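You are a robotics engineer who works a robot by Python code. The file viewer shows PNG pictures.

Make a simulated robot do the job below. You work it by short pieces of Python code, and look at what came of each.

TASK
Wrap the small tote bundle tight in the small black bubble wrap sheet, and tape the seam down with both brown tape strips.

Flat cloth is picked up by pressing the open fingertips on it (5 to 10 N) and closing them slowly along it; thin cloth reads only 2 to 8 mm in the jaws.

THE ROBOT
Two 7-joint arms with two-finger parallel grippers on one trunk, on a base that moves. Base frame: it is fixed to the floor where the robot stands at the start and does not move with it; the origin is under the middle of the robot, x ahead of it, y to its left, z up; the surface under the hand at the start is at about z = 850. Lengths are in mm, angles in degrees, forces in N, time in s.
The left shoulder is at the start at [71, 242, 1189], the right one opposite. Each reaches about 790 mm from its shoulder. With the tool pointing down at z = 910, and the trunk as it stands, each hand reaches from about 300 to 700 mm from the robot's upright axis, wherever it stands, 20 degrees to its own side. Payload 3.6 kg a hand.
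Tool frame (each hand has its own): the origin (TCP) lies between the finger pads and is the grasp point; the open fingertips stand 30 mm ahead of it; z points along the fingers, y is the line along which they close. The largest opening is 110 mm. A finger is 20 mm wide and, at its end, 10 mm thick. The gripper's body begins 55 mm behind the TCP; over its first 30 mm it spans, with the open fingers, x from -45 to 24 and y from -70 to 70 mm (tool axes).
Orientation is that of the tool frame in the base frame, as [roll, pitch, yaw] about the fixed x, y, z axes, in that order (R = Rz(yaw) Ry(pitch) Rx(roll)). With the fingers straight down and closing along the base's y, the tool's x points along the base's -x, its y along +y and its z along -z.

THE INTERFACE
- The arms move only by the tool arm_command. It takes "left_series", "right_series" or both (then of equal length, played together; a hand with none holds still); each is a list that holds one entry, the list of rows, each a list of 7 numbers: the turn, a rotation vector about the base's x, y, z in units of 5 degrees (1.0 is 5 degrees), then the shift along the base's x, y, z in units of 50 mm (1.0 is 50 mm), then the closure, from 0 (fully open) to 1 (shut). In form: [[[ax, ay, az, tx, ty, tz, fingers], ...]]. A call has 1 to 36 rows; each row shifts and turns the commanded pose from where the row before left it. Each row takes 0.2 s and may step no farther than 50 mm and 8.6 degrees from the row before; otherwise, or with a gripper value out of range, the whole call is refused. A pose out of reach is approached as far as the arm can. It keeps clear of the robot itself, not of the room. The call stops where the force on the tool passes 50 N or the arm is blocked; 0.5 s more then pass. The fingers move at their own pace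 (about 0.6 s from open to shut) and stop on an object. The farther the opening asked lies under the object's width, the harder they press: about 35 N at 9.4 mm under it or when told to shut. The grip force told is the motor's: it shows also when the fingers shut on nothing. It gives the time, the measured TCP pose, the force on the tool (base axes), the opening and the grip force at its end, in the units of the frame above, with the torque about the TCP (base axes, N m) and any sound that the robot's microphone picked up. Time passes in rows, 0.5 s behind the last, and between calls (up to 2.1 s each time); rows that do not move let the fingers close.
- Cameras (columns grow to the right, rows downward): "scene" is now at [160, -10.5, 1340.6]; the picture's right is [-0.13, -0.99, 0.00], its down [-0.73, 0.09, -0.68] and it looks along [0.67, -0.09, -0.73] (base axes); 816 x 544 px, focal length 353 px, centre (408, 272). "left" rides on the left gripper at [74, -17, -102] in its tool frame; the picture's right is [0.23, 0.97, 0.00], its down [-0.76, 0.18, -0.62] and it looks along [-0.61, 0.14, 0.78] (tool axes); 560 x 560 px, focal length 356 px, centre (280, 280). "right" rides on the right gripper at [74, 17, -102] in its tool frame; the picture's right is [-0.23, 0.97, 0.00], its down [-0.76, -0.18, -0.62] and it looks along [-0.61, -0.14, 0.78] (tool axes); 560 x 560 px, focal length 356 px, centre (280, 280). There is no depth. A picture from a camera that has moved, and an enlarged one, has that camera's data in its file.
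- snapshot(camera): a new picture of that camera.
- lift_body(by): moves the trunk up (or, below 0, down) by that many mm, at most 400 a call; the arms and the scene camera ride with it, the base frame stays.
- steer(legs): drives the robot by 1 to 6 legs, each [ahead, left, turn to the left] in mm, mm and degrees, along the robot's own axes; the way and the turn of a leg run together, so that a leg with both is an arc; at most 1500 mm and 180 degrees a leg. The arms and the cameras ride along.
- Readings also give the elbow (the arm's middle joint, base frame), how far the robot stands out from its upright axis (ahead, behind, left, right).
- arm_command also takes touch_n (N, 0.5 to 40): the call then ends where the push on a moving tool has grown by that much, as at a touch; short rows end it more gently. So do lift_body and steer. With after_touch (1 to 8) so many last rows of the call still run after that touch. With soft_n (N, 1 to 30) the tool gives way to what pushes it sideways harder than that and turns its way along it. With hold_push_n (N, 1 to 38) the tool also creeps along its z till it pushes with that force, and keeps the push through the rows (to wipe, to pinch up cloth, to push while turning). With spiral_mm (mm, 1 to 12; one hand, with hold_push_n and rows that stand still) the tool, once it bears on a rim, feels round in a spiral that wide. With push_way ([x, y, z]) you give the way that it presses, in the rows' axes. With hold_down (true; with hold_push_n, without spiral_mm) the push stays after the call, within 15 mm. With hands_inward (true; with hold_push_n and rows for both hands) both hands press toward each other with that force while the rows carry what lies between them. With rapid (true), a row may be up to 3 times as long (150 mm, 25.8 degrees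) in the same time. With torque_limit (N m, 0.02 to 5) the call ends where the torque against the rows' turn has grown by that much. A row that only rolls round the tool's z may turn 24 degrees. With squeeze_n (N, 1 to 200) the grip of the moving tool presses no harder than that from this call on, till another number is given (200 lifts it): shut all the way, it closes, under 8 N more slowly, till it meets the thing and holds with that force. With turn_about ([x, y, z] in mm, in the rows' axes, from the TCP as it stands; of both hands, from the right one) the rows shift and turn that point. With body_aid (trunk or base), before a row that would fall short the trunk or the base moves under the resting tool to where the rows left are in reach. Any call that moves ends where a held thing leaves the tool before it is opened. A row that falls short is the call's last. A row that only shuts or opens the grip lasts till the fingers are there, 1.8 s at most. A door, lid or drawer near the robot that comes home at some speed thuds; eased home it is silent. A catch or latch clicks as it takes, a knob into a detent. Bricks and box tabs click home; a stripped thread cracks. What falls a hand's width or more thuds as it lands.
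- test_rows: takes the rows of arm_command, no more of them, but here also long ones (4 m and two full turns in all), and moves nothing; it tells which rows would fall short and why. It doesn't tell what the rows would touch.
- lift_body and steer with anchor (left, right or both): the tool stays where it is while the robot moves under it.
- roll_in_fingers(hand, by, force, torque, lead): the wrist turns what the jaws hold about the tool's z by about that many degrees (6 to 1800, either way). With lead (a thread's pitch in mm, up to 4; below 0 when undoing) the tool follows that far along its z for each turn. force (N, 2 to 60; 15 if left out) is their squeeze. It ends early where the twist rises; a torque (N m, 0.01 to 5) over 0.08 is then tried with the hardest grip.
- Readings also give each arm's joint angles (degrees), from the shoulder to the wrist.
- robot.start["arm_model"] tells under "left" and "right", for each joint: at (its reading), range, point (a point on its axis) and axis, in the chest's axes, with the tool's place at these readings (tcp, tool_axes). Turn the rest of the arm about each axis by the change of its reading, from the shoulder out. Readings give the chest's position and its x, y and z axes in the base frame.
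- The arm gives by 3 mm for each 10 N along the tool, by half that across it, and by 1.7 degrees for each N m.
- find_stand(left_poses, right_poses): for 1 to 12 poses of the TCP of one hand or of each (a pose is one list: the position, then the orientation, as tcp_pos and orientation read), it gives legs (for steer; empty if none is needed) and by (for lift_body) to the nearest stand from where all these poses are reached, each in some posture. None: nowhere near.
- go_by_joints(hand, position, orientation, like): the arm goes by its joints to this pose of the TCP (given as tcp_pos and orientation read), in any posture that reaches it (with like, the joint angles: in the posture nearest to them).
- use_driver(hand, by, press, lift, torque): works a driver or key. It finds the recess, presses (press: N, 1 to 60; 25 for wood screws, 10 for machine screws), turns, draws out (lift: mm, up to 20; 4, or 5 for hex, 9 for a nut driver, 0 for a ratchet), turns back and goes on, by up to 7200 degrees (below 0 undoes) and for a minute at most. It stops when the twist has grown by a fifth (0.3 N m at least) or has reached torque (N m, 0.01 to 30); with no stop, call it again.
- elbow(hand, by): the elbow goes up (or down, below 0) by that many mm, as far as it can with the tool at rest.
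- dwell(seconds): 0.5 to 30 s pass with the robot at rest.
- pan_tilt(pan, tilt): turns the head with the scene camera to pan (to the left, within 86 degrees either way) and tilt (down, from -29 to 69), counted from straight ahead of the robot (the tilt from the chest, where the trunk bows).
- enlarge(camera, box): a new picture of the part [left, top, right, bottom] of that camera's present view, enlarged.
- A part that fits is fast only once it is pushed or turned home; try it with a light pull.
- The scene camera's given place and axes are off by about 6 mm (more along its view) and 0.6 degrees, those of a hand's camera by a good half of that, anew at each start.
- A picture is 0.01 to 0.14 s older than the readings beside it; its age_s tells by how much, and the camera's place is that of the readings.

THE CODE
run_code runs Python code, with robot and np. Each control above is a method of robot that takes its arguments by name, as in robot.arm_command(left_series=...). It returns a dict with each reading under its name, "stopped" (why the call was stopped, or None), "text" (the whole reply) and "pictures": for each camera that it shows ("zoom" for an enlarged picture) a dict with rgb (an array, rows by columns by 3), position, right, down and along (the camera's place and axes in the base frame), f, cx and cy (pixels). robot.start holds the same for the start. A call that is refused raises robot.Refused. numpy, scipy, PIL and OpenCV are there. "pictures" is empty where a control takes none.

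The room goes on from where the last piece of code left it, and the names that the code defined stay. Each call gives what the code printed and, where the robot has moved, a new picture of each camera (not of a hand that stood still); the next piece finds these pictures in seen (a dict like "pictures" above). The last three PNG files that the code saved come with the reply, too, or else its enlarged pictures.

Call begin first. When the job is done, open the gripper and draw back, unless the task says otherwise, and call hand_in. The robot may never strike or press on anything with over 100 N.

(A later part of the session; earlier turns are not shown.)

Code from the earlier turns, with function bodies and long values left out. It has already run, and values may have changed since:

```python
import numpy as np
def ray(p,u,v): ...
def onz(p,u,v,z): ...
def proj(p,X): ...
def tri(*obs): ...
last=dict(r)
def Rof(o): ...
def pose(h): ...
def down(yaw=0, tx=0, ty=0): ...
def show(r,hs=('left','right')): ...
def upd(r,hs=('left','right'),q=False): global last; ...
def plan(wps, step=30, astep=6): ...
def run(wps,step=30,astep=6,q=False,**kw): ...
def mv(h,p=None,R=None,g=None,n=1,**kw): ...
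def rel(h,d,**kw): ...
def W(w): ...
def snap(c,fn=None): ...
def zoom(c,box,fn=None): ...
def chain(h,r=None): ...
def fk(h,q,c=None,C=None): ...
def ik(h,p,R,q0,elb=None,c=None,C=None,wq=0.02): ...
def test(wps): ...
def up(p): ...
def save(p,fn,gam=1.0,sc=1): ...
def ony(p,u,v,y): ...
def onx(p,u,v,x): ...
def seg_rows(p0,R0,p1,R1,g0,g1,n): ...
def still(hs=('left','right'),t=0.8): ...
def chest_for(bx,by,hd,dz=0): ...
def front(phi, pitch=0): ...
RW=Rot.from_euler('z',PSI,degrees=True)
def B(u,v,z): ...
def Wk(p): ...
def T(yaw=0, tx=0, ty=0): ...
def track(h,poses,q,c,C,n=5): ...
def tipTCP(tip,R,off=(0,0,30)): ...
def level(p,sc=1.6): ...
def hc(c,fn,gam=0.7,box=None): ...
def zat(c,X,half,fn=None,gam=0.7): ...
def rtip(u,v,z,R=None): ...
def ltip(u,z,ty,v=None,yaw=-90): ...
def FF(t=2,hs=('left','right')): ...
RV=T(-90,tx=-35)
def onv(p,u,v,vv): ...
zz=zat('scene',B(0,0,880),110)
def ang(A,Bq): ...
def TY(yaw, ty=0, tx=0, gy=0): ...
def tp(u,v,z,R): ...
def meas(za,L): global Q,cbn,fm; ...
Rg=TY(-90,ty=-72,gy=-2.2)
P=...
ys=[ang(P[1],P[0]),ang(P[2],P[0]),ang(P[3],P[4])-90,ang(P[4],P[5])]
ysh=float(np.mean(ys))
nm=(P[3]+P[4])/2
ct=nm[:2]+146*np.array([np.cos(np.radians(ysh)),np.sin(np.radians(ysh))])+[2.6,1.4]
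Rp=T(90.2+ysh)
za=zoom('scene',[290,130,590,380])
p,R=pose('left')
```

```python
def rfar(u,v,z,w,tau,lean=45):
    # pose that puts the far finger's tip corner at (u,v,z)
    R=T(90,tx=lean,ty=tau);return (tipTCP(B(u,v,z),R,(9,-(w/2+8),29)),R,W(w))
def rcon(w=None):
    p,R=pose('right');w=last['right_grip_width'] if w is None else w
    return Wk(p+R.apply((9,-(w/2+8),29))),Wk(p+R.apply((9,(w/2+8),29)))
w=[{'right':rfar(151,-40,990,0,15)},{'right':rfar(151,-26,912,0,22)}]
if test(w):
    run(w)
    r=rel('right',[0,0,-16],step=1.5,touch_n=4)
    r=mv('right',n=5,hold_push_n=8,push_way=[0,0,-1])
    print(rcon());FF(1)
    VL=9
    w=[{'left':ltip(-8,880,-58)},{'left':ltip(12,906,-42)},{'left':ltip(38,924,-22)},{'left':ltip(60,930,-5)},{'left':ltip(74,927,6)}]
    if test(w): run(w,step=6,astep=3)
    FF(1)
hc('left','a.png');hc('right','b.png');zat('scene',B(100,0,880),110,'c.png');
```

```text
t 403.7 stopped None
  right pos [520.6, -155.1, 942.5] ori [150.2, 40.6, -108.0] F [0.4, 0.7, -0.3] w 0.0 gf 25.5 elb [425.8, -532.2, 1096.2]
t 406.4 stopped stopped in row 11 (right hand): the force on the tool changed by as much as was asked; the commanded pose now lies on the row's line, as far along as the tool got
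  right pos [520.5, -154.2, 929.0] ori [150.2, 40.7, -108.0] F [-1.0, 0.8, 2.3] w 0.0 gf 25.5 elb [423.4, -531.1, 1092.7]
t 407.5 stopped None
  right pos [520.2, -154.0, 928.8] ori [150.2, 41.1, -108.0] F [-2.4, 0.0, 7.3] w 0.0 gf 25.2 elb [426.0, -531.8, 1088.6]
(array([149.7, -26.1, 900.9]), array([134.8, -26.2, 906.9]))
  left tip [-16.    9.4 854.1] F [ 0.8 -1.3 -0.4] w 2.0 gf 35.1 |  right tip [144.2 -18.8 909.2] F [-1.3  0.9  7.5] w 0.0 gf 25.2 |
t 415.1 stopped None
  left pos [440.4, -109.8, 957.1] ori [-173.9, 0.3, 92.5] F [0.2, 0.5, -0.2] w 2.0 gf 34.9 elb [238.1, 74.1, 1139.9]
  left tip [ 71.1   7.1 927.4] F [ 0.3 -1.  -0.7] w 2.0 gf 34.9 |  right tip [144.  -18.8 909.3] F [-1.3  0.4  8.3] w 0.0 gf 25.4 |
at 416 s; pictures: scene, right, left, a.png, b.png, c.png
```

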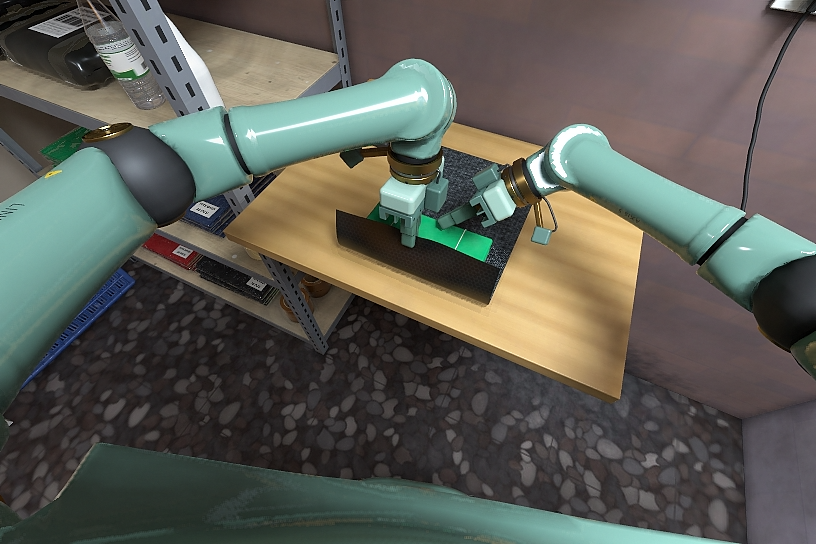

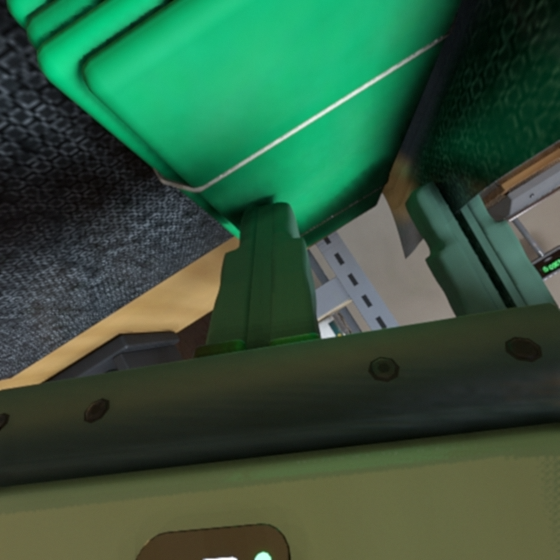

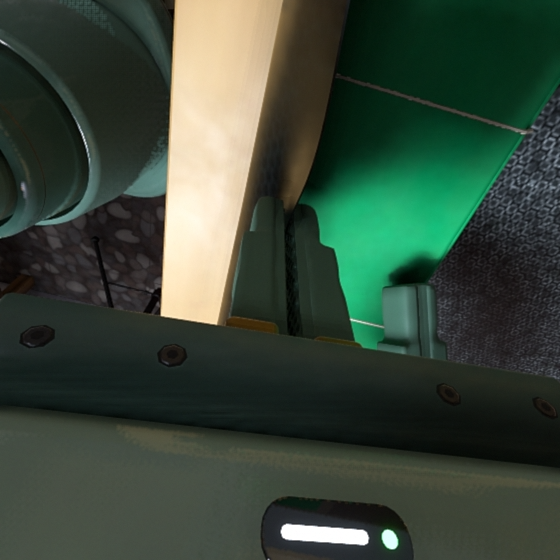

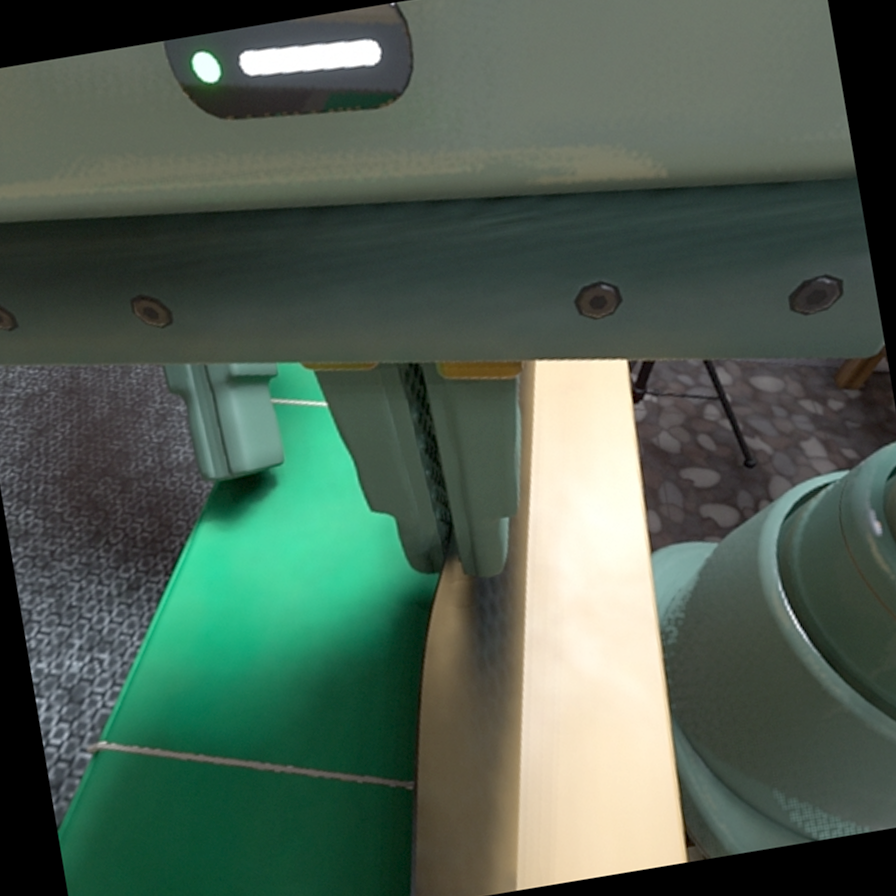

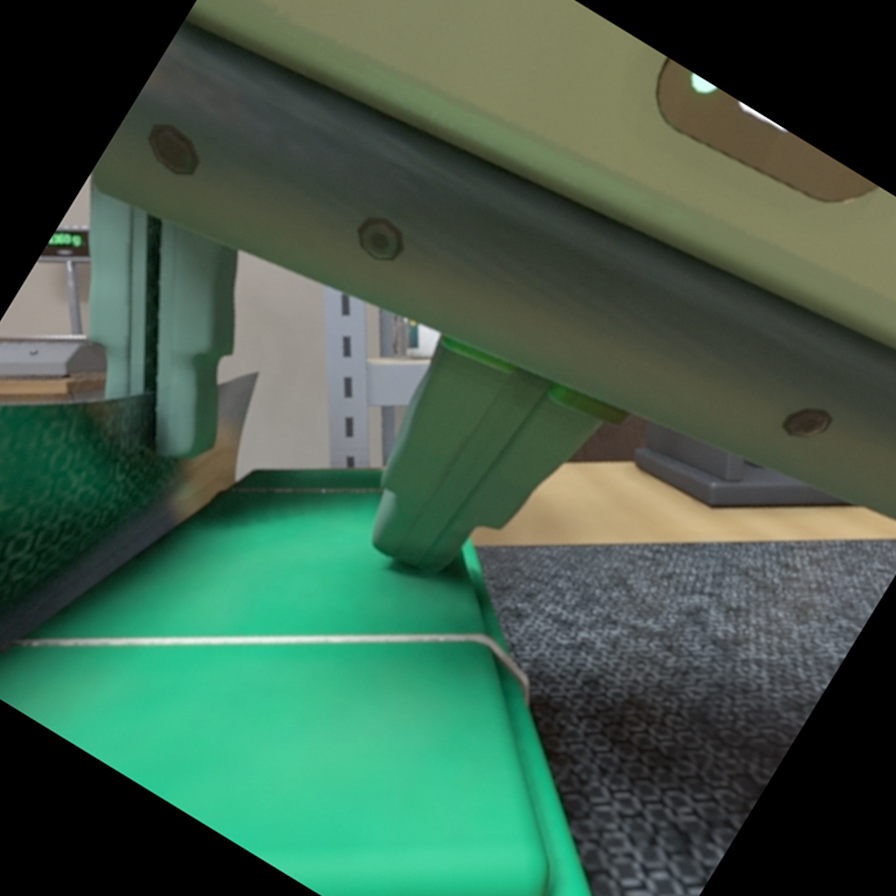

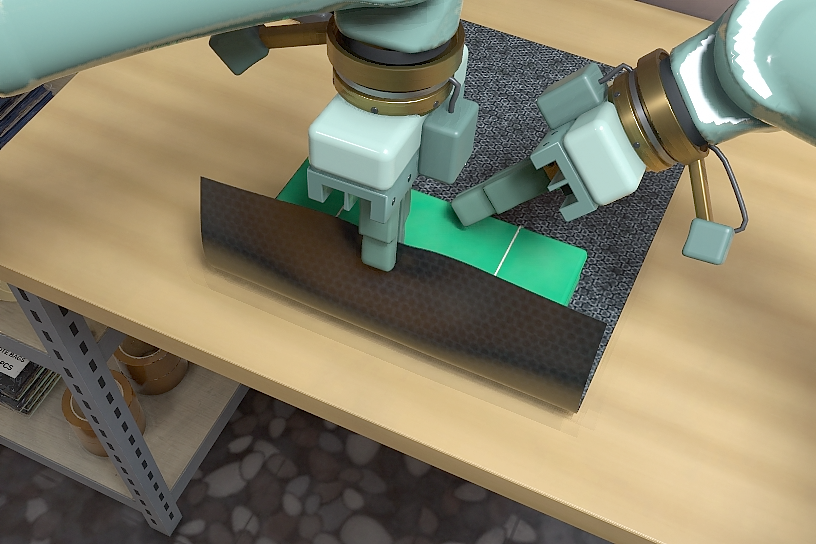

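```python
w=[{'left':ltip(74-94,927,20),'right':(pose('right')[0]+RW.apply([-94,1,0]),None,None)}]
if test(w): run(w,step=5,astep=3)
FF(1);print(rcon())
w=[{'left':ltip(-10,920,30)},{'left':ltip(-4,912,35)}]
if test(w): run(w,step=3,astep=3)
FF(2)
hc('left','a.png');hc('right','b.png');za=zoom('scene',[290,130,590,380]);save(za,'c.png',0.7)
```

```text
t 420.3 stopped None
  left pos [358.1, -110.8, 953.6] ori [-159.4, -0.4, 92.6] F [-0.6, 0.0, -1.8] w 2.0 gf 35.2 elb [222.6, 99.2, 1152.4]
  right pos [428.9, -159.4, 928.8] ori [150.6, 41.4, -108.2] F [2.2, 1.6, 9.6] w 0.0 gf 25.5 elb [415.8, -572.1, 1082.9]
  left tip [-18.3   9.6 925.8] F [-0.8  0.7 -2.2] w 2.0 gf 35.0 |  right tip [ 52.9 -20.4 909.3] F [ 1.8  0.3 10.5] w 0.0 gf 25.3 |
(array([ 58.2, -27.4, 901.1]), array([ 43.4, -27.4, 907. ]))
t 423.9 stopped None
  left pos [376.7, -110.5, 936.9] ori [-145.2, 0.3, 92.2] F [-2.1, 0.1, -0.2] w 2.0 gf 35.0 elb [250.0, 51.6, 1152.5]
  left tip [ -4.1  10.7 911.7] F [-2.9  0.9 -1.6] w 2.0 gf 34.3 |  right tip [ 52.7 -20.8 909. ] F [ 2.3 -0.1  9.2] w 0.0 gf 25.6 |
at 426 s; pictures: scene, right, left, a.png, b.png, c.png
```

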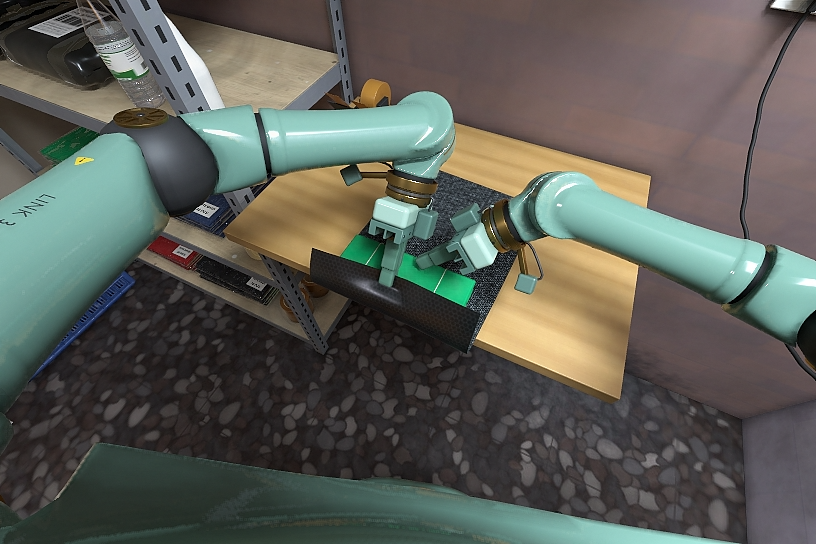

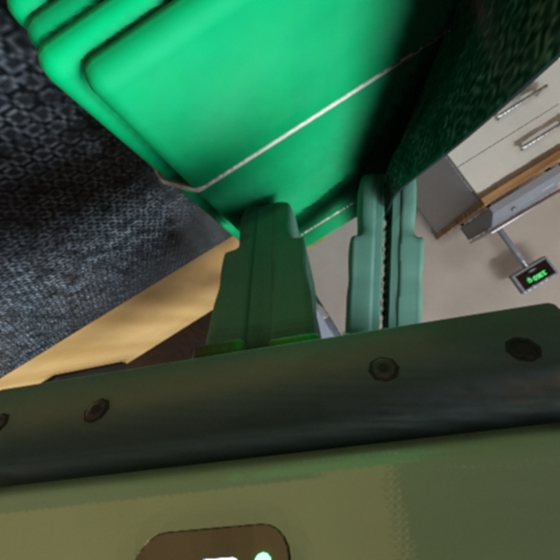

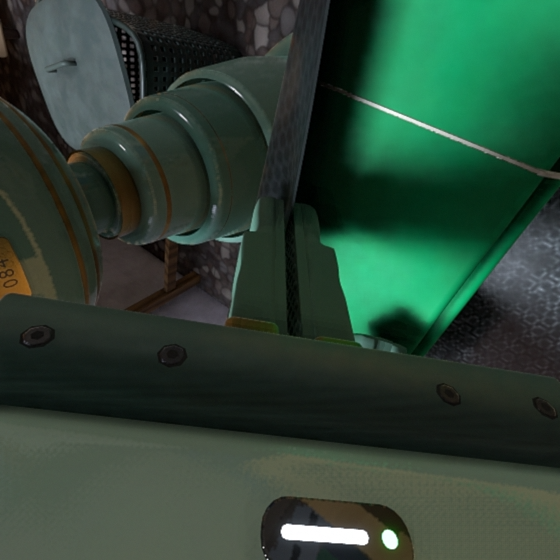

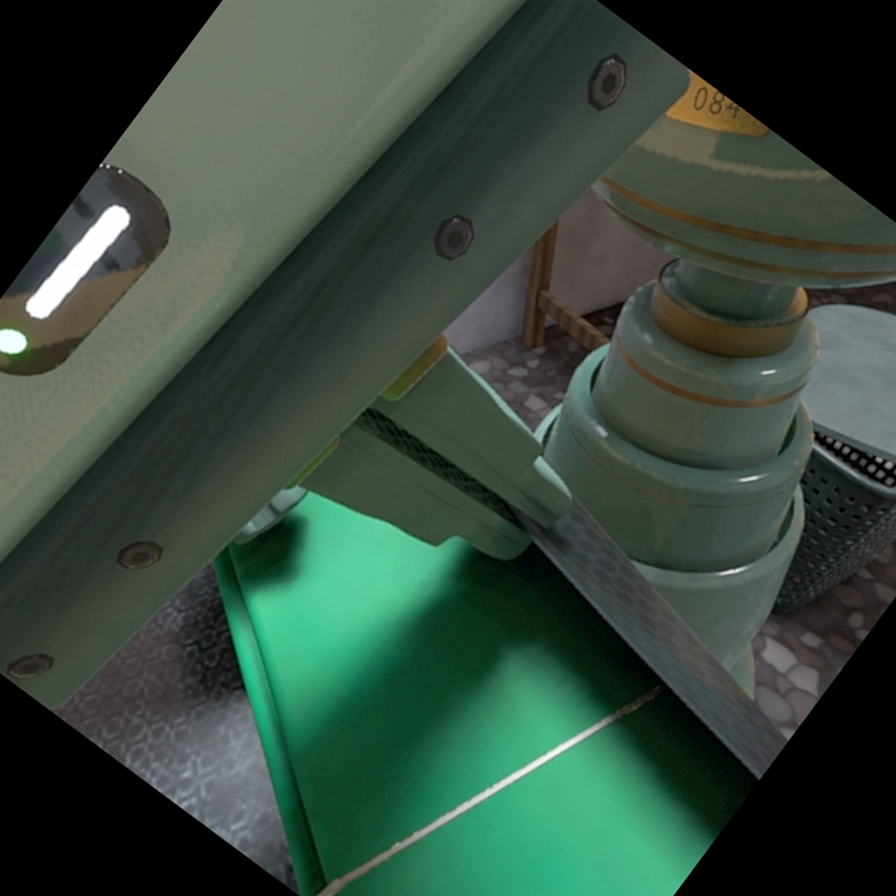

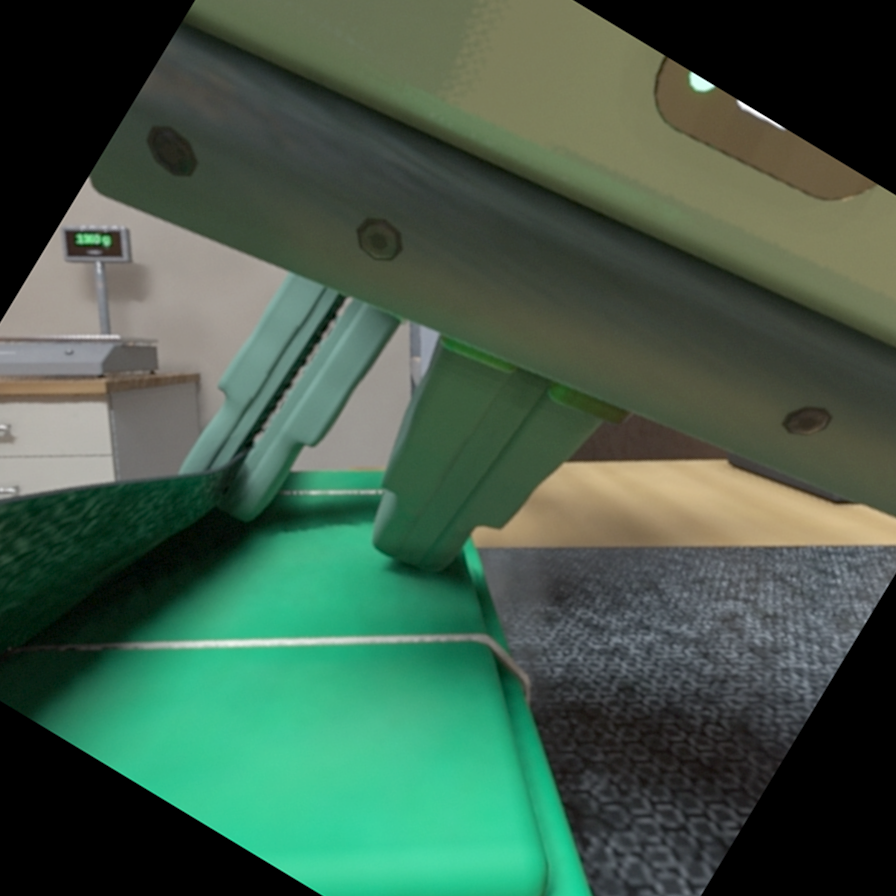

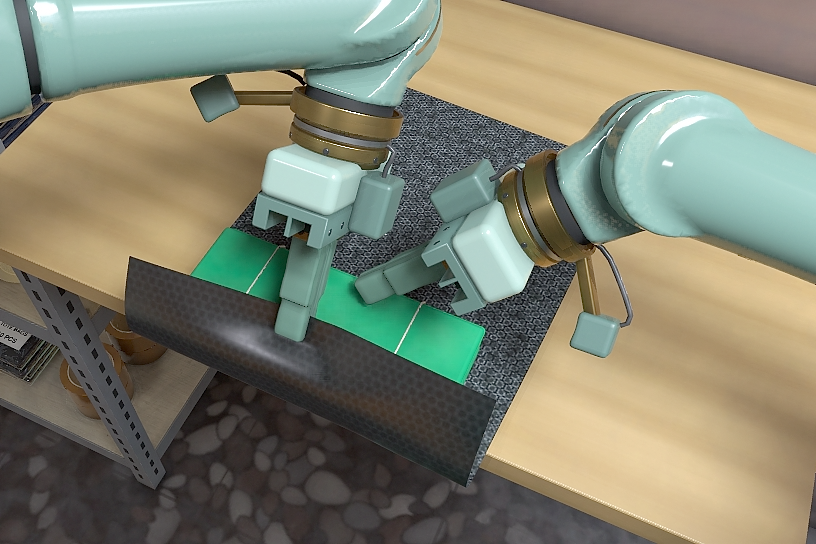

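```python
c1,_=rcon(0);print(c1)
wp=[]
for i in range(1,13):
    wp.append({'right':rfar(c1[0],c1[1],c1[2],4*i,22+11*min(1,i/8))})
if test(wp[-1:]): run(wp,step=10)
FF(1);print(rcon())
hc('left','a.png');hc('right','b.png');za=zoom('scene',[290,130,590,380]);save(za,'c.png',0.7)
```

```text
[ 58.  -27.8 900.7]
t 428.5 stopped None
  right pos [415.2, -158.9, 941.8] ori [137.7, 36.7, -116.0] F [0.7, 1.2, 9.9] w 47.6 gf 0.1 elb [416.7, -567.4, 1082.9]
  left tip [ -4.1  10.7 911.7] F [-2.5  0.4  0.1] w 2.0 gf 34.8 |  right tip [ 35.7 -19.4 924. ] F [ 1.2 -0.9  8.8] w 47.8 gf 0.1 |
(array([ 59.5, -26.4, 902. ]), array([  5.7, -26.4, 936.4]))
at 429 s; pictures: scene, right, a.png, b.png, c.png
```

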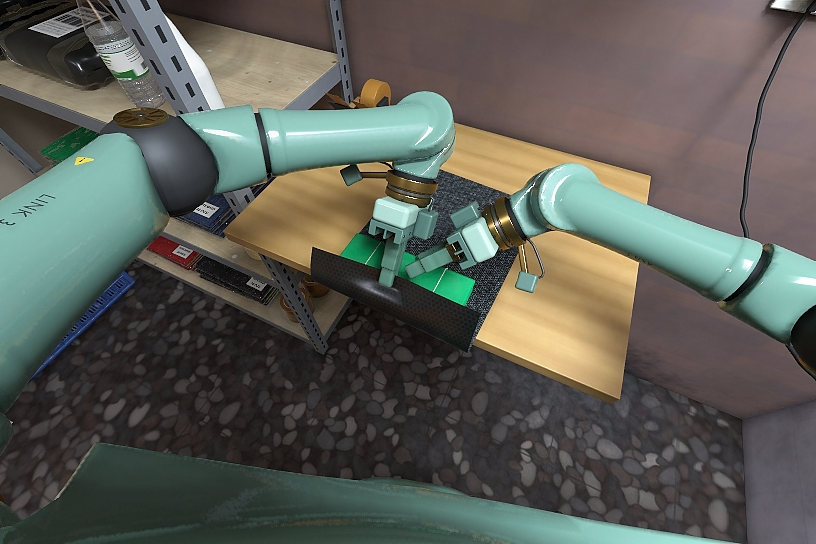

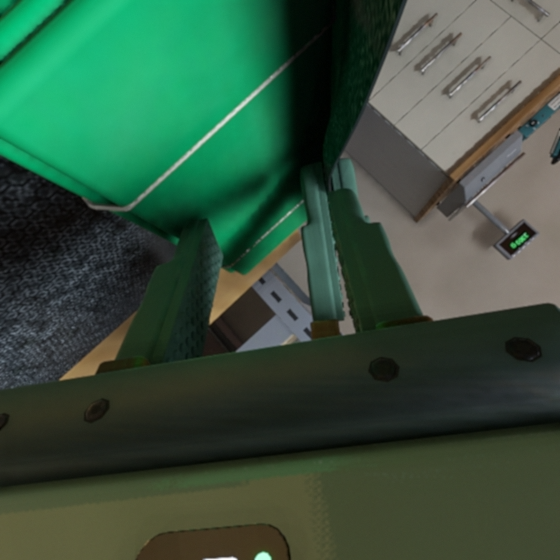

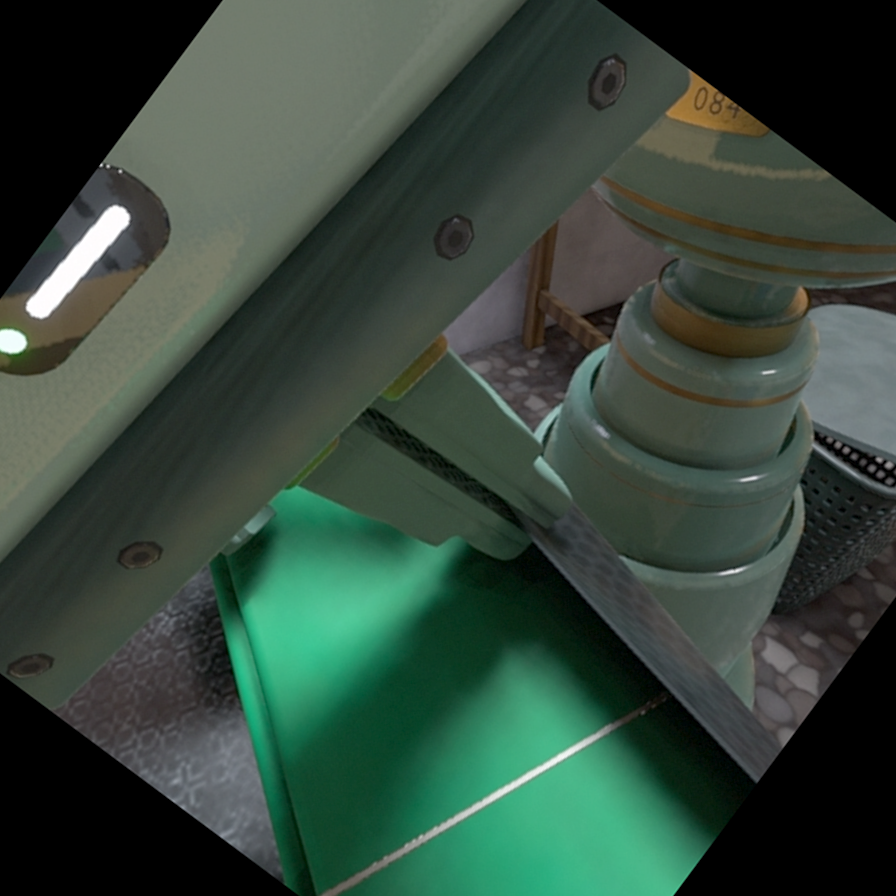

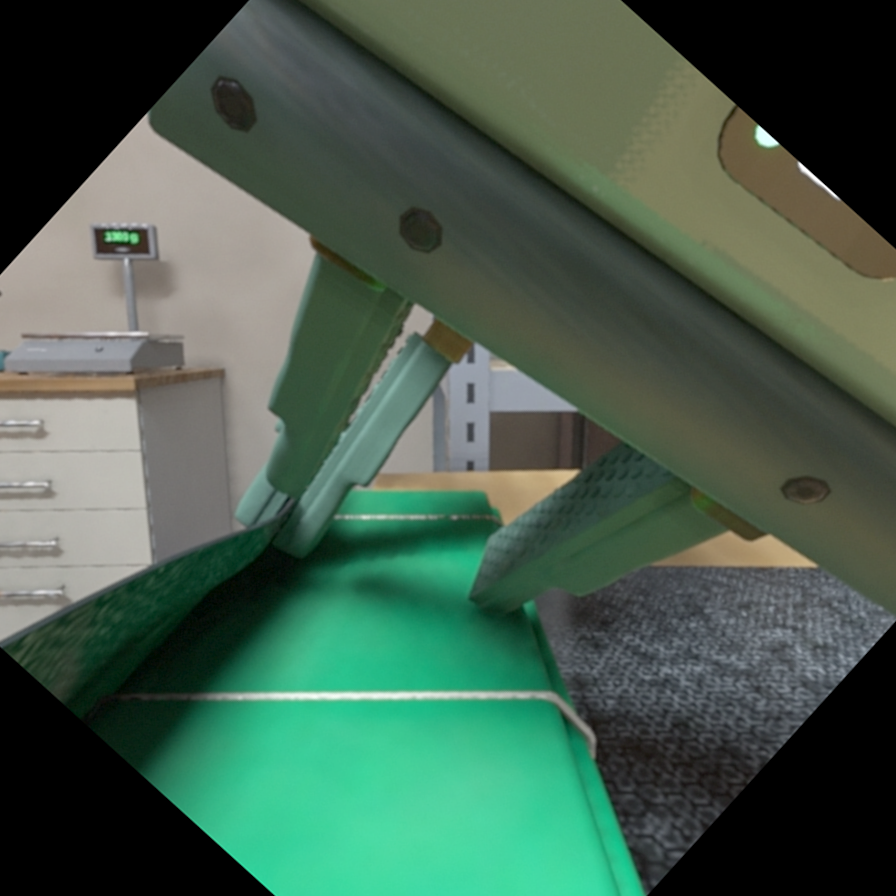

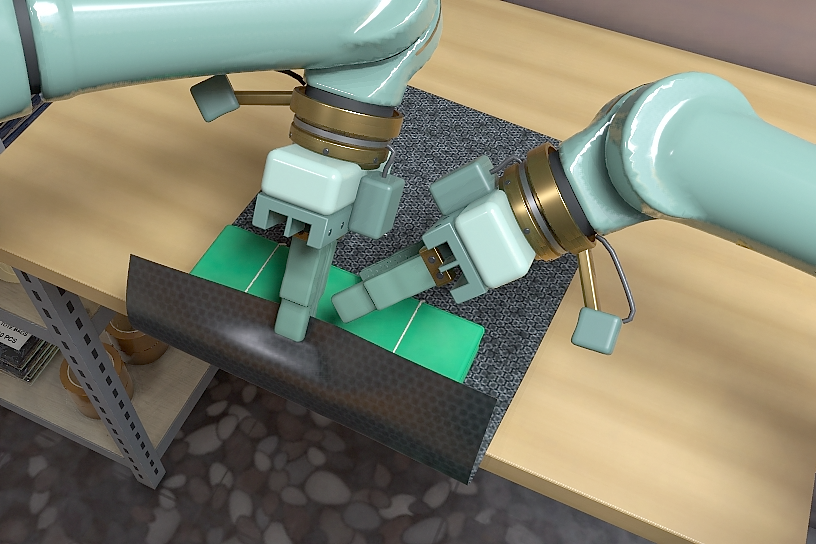

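```python
c1,_=rcon(48)
wp=[{'right':rfar(c1[0],c1[1],c1[2]-0.2,52,30)}]+[{'right':rfar(c1[0],c1[1],c1[2]-0.5,52,t)} for t in np.arange(28,13,-2)]
if test(wp[-1:]): run(wp,step=10)
FF(1);print(rcon())
hc('right','b.png');za=zoom('scene',[290,130,590,380]);save(za,'c.png',0.7)
```

```text
t 431.5 stopped None
  right pos [399.8, -160.1, 935.6] ori [160.5, 43.2, -101.4] F [1.9, 0.3, 10.7] w 51.2 gf 0.0 elb [420.6, -579.0, 1094.3]
  left tip [ -4.1  10.5 911.7] F [-2.1 -0.  -0.4] w 2.0 gf 34.9 |  right tip [ 26.7 -20.6 914.9] F [ 1.2 -0.  10. ] w 51.2 gf 0.0 |
(array([ 57.9, -27.8, 901.3]), array([ -7.3, -27.6, 917.6]))
at 433 s; pictures: scene, right, b.png, c.png
```

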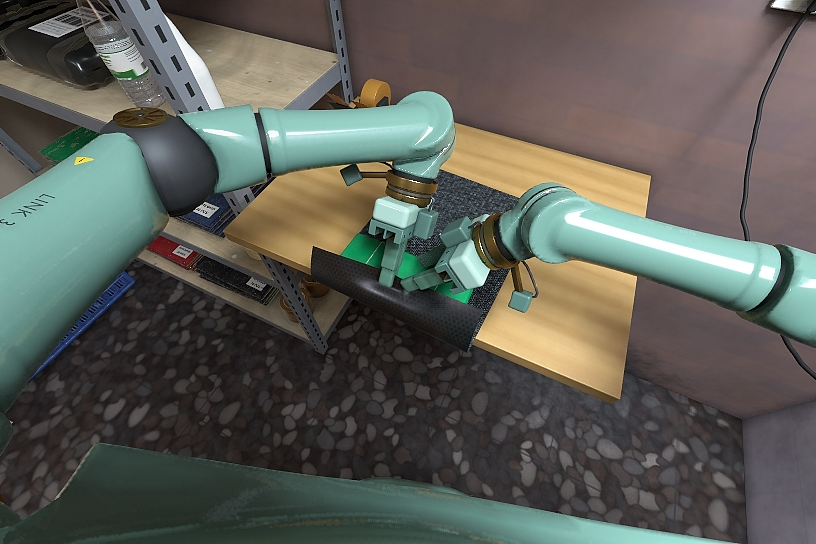

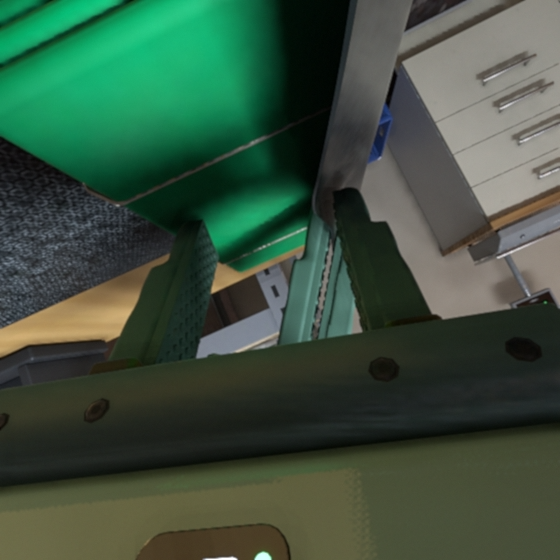

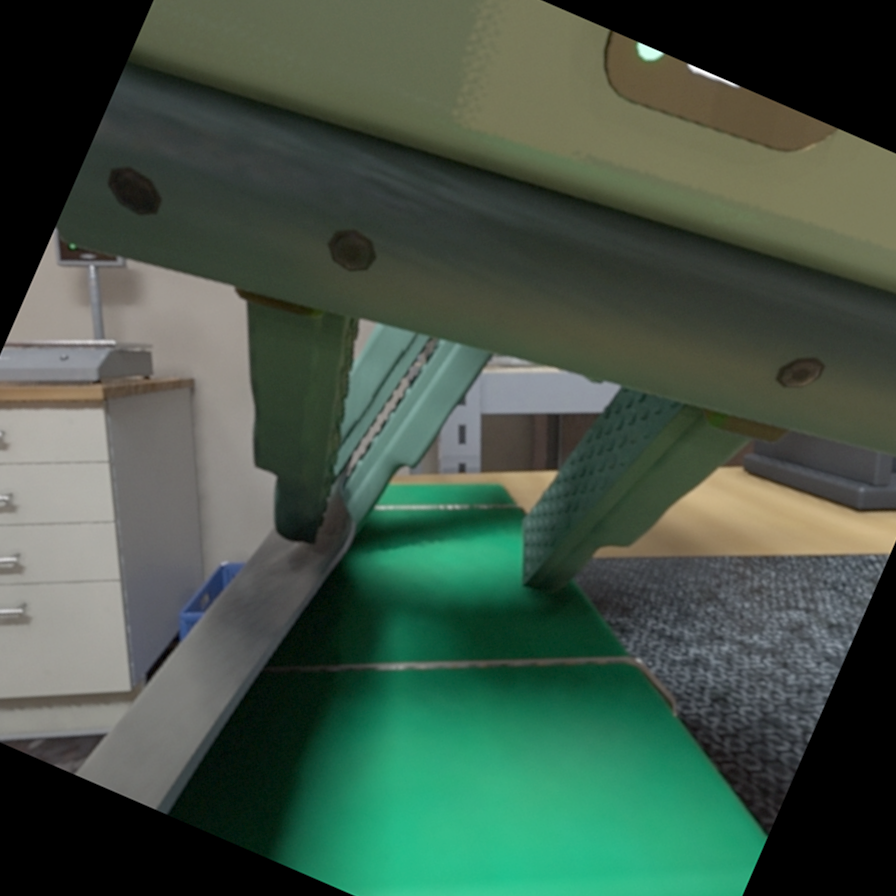

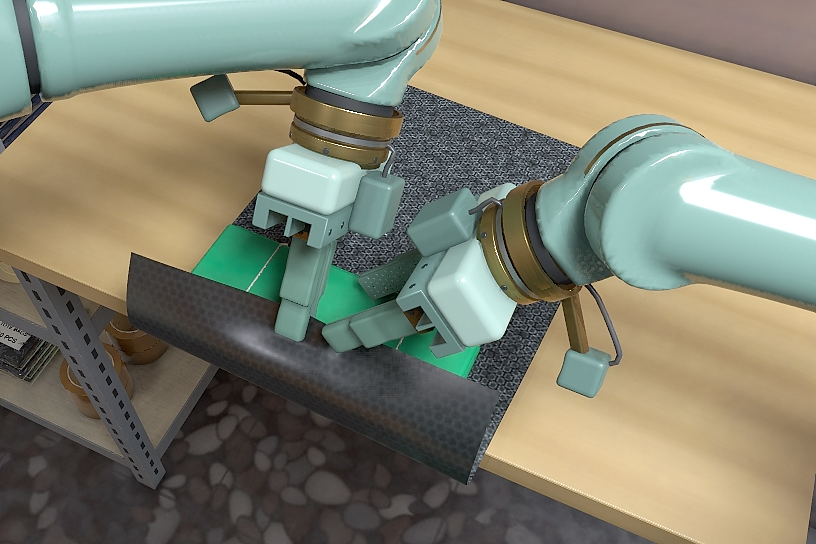

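```python
def share():
    p,R=pose('right');f=np.array(last['right_force']);m=np.array(last['right_moment'])*1000
    a,b=rcon();pw=Wk(p);f=RW.inv().apply(f);m=RW.inv().apply(m)
    dz=(a[2]+b[2])/2-pw[2]
    uc=pw[0]+(dz*f[0]-m[1])/f[2]
    print('  centre of push u',round(uc,1),'far',a,'near',b)
share()
c1,_=rcon(52)
wp=[{'right':rfar(c1[0],c1[1],c1[2],52,t)} for t in np.arange(12.5,4.9,-1.5)]
run(wp,step=10,q=True);FF(1);share()
run([{'right':rfar(c1[0],c1[1],c1[2],52,3),'n':2}],q=True);FF(1);share()
hc('right','b.png');za=zoom('scene',[290,130,590,380]);save(za,'c.png',0.7)
```

```text
centre of push u 61.4 far [ 57.9 -27.8 901.3] near [ -7.3 -27.6 917.6]
  left tip [ -3.8  10.6 911.6] F [-1.1 -0.9 -0.5] w 2.0 gf 34.9 |  right tip [ 24.7 -19.3 909.2] F [1.2 1.7 8.3] w 51.6 gf 0.8 |
  centre of push u 51.4 far [ 57.9 -26.3 900.7] near [ -9.5 -26.5 906.4]
  left tip [ -4.1  10.3 911.2] F [-1.1 -1.3 -2.9] w 2.0 gf 35.5 |  right tip [ 23.5 -18.4 909.5] F [0.9 0.8 8.5] w 51.6 gf 0.8 |
  centre of push u 30.9 far [ 56.9 -25.5 901.8] near [-10.6 -25.5 905.9]
at 437 s; pictures: scene, right, b.png, c.png
```

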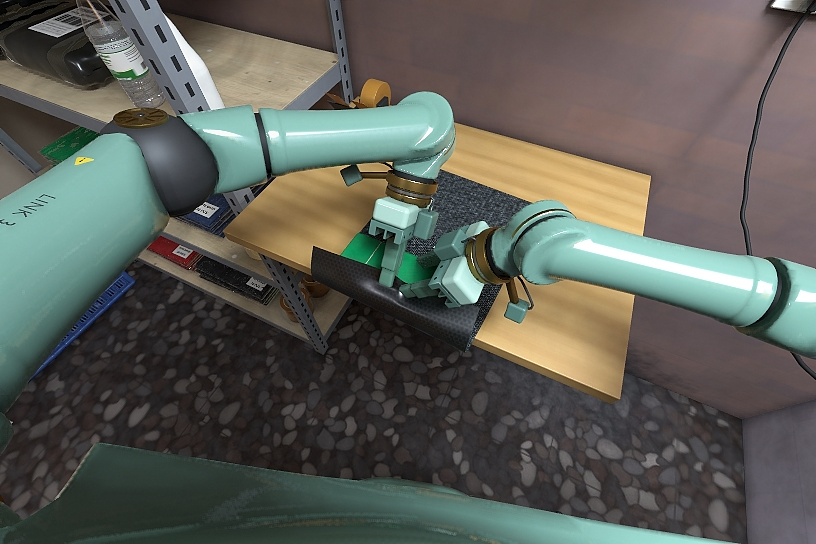

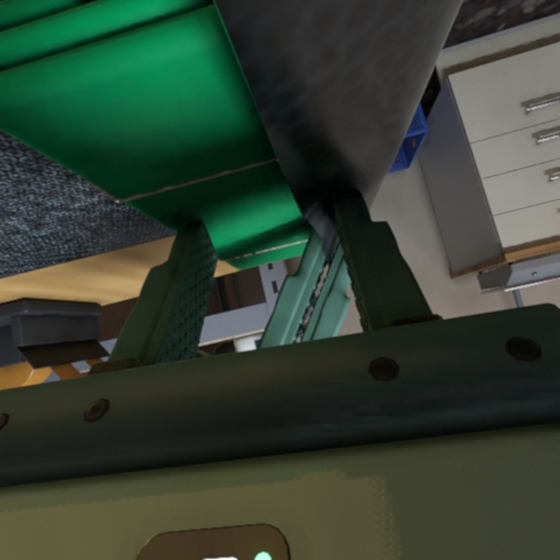

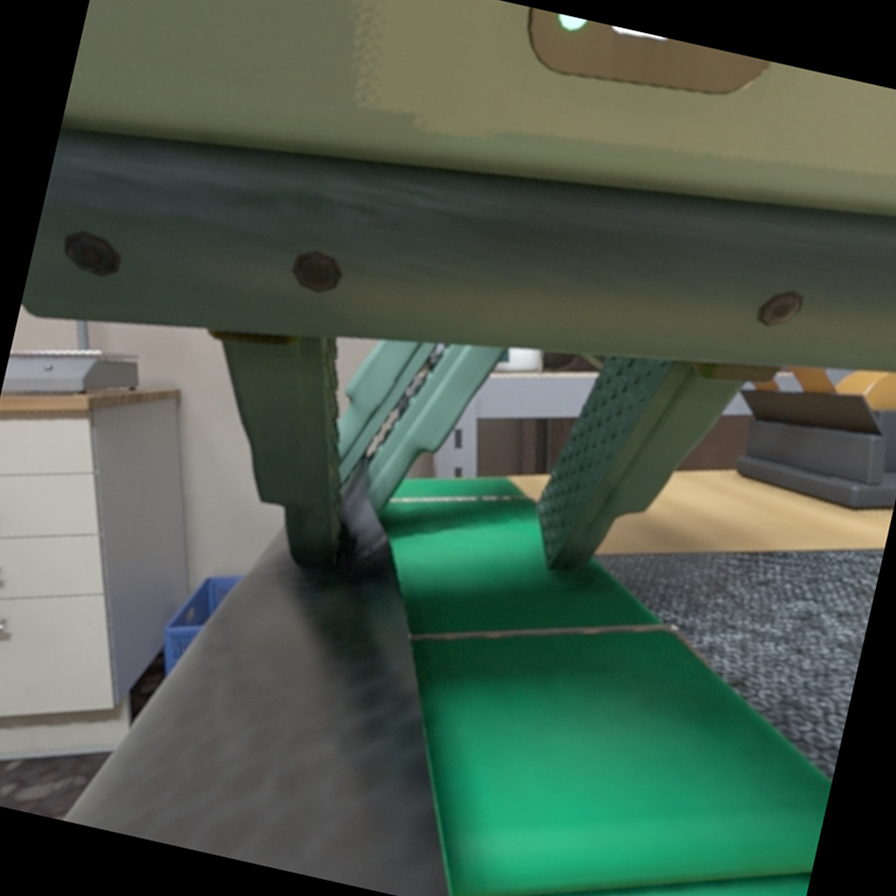

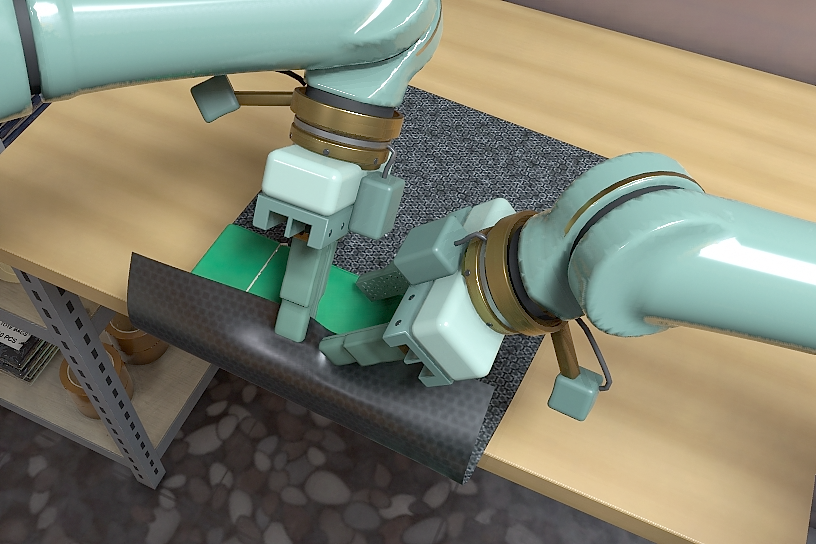

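```python
p,R=pose('left')
w=[{'left':(p+[0,0,1.5],None,W(12)),'n':3},{'left':ltip(10,925,30,v=11)},{'left':ltip(20,948,18,v=14)},{'left':ltip(20,990,0,v=30)}]
if test(w): run(w,step=5,astep=3)
FF(1);share()
w=[{'left':(B(10,120,1020),T(-90,tx=-10),0)},{'left':(B(0,205,990),RV,0)},{'left':(B(-5,215,918),RV,0)}]
if test(w): run(w,step=20)
e2=zat('left',B(15,110,878),110,'a.png',0.6)
er=hc('right','b.png');za=zoom('scene',[290,130,590,380]);save(za,'c.png',0.7)
```

```text
t 446.5 stopped None
  left pos [383.6, -89.8, 1020.6] ori [179.6, 0.0, 92.4] F [-0.4, 1.2, 0.1] w 12.0 gf 0.0 elb [201.7, 133.4, 1180.2]
  left tip [ 18.8  29.2 990.2] F [0.3 0.5 0.2] w 12.0 gf 0.1 |  right tip [ 21.6 -19.9 909.5] F [-2.8 -0.1  8.9] w 51.2 gf 0.0 |
  centre of push u 45.5 far [ 54.8 -26.8 901.9] near [-12.2 -27.1 905.8]
t 450.7 stopped None
  left pos [351.6, 94.0, 917.0] ori [-180.0, 35.2, 92.5] F [-0.3, 0.6, -0.5] w 109.7 gf 0.1 elb [58.8, 198.2, 1095.1]
at 451 s; pictures: scene, left, a.png, b.png, c.png
```

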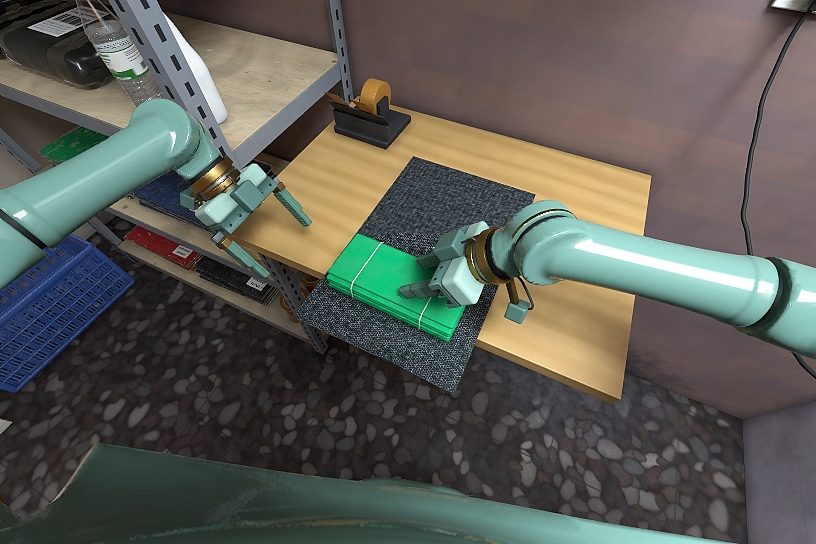

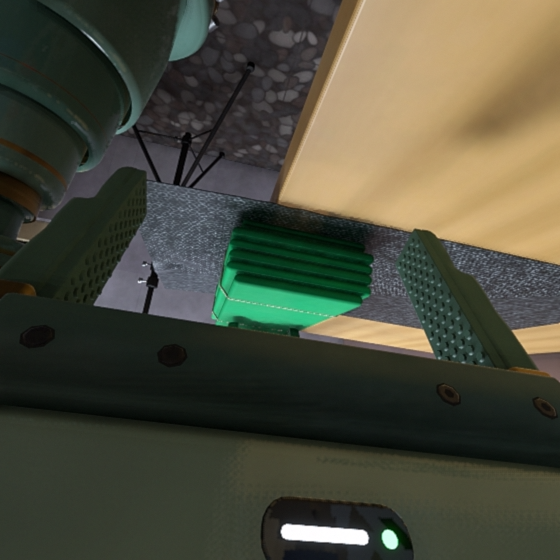

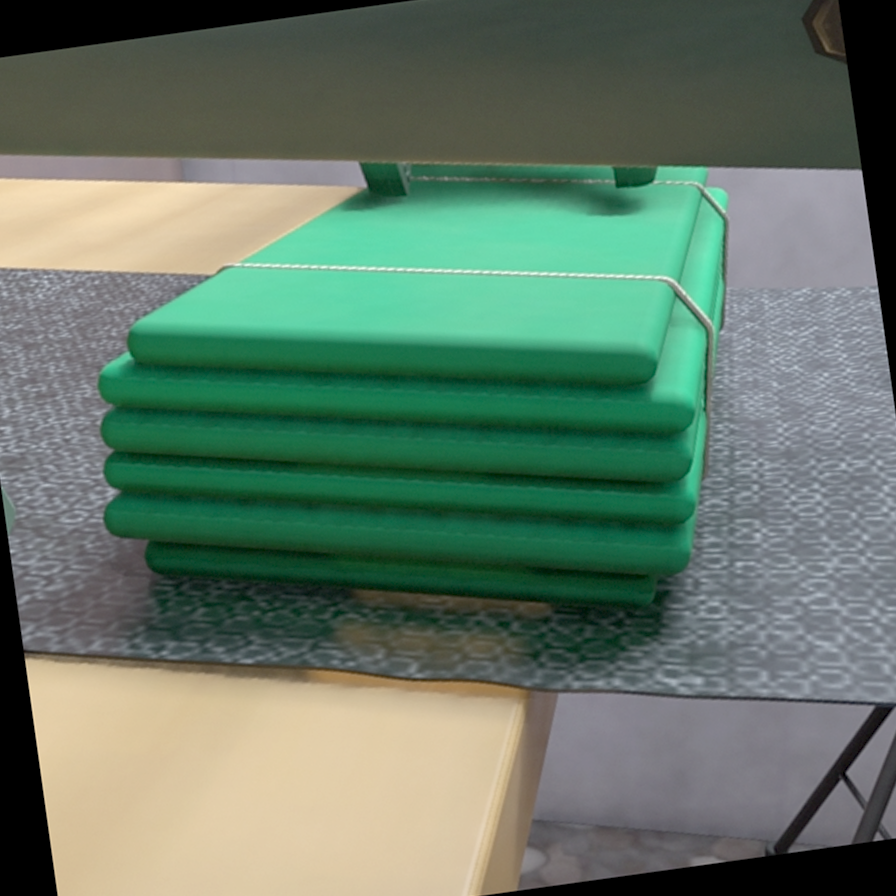

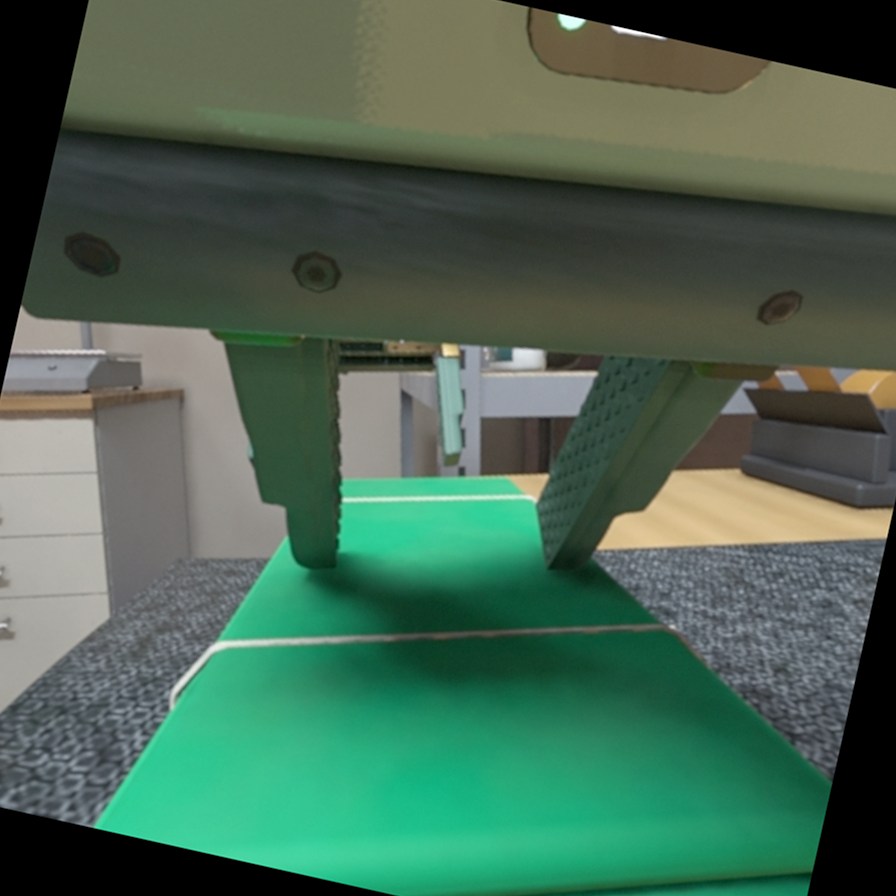

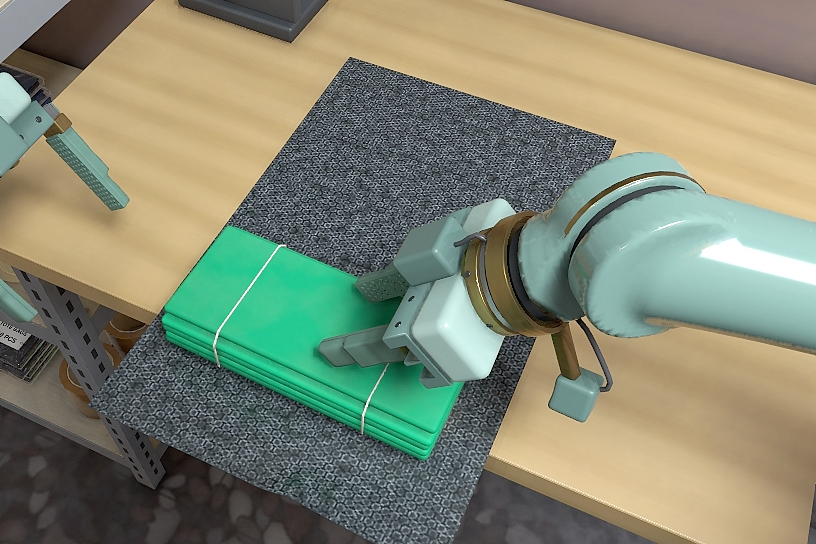

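```python
Q={}
for n,a,z in [('shFL',(351,57),851),('shFR',(616,140),851),('shL',(228,222),851),('shR',(487,458),851),('tNL',(162,308),900),('tNR',(431,436),900),('tFL',(226,225),900)]: Q[n]=Wk(onz(za,*a,z));print(n,Q[n])
print(ang(Q['shL'],Q['shFL']),ang(Q['shR'],Q['shFR']),ang(Q['shFR'],Q['shFL'])-90,ang(Q['tNR'],Q['tNL'])-90)
for n,a in [('far2',(100,383)),('far5',(104,520)),('near5',(692,550)),('near2',(695,410)),('topfar',(130,335)),('topnear',(657,355)),('top',(400,336)),('bot',(400,590)),('botfar',(146,555)),('botnear',(655,590))]: print(n,onv(e2,*a,108))
print('edge',Wk(onz(e2,530,700,850)))
```

```text
shFL [353.3 130.2 851. ]
shFR [ 350.8 -146.2  851. ]
shL [105.9 132.7 851. ]
shR [  -4.8 -142.8  851. ]
tNL [-19.3 108.5 900. ]
tNR [ -29.3 -104.6  900. ]
tFL [ 68.6 106.2 900. ]
-0.58 -0.55 -0.519999999999996 -2.6599999999999966
far2 [ 75.6 108.  885.6]
far5 [ 76.9 108.  860.3]
near5 [-25.7 108.  861.2]
near2 [-25.2 108.  885.6]
topfar [ 69.6 108.  894.3]
topnear [-18.8 108.  894.5]
top [ 23.1 108.  896. ]
bot [ 23.8 108.  850.5]
botfar [ 69.5 108.  854. ]
botnear [-19.9 108.  853.6]
edge [ -2.7 141.7 850. ]
at 451 s; pictures: none, as the robot has not moved
```

```python
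for t,a in [(426,(408,88)),(426,(560,143)),(437,(408,87)),(437,(605,157)),(451,(408,75))]: print(t,Wk(onz(za,*a,851)))
for t,a in [(426,(229,228)),(437,(230,225)),(451,(226,225))]: print(t,Wk(onz(za,*a,900)))
print(za['position'],zz['position'])
zq=zat('scene',B(100,0,880),110)
print(Wk(onz(zq,465,22,851)),Wk(onz(zq,632,72,851)),Wk(onz(zq,586,250,900)))
```

```text
426 [334.3  58.8 851. ]
426 [324.2 -99.7 851. ]
437 [335.7  59.4 851. ]
437 [ 324.3 -142.5  851. ]
451 [352.5  66.4 851. ]
426 [ 67.  102.6 900. ]
437 [ 70.  103.4 900. ]
451 [ 68.6 106.2 900. ]
[ 126.2 -271.1 1360. ] [ 126.9 -271.  1358.3]
[412.2  83.5 851. ] [410.7 -76.1 851. ] [ 156. -106.  900.]
at 451 s; pictures: 422_zoom.png
```

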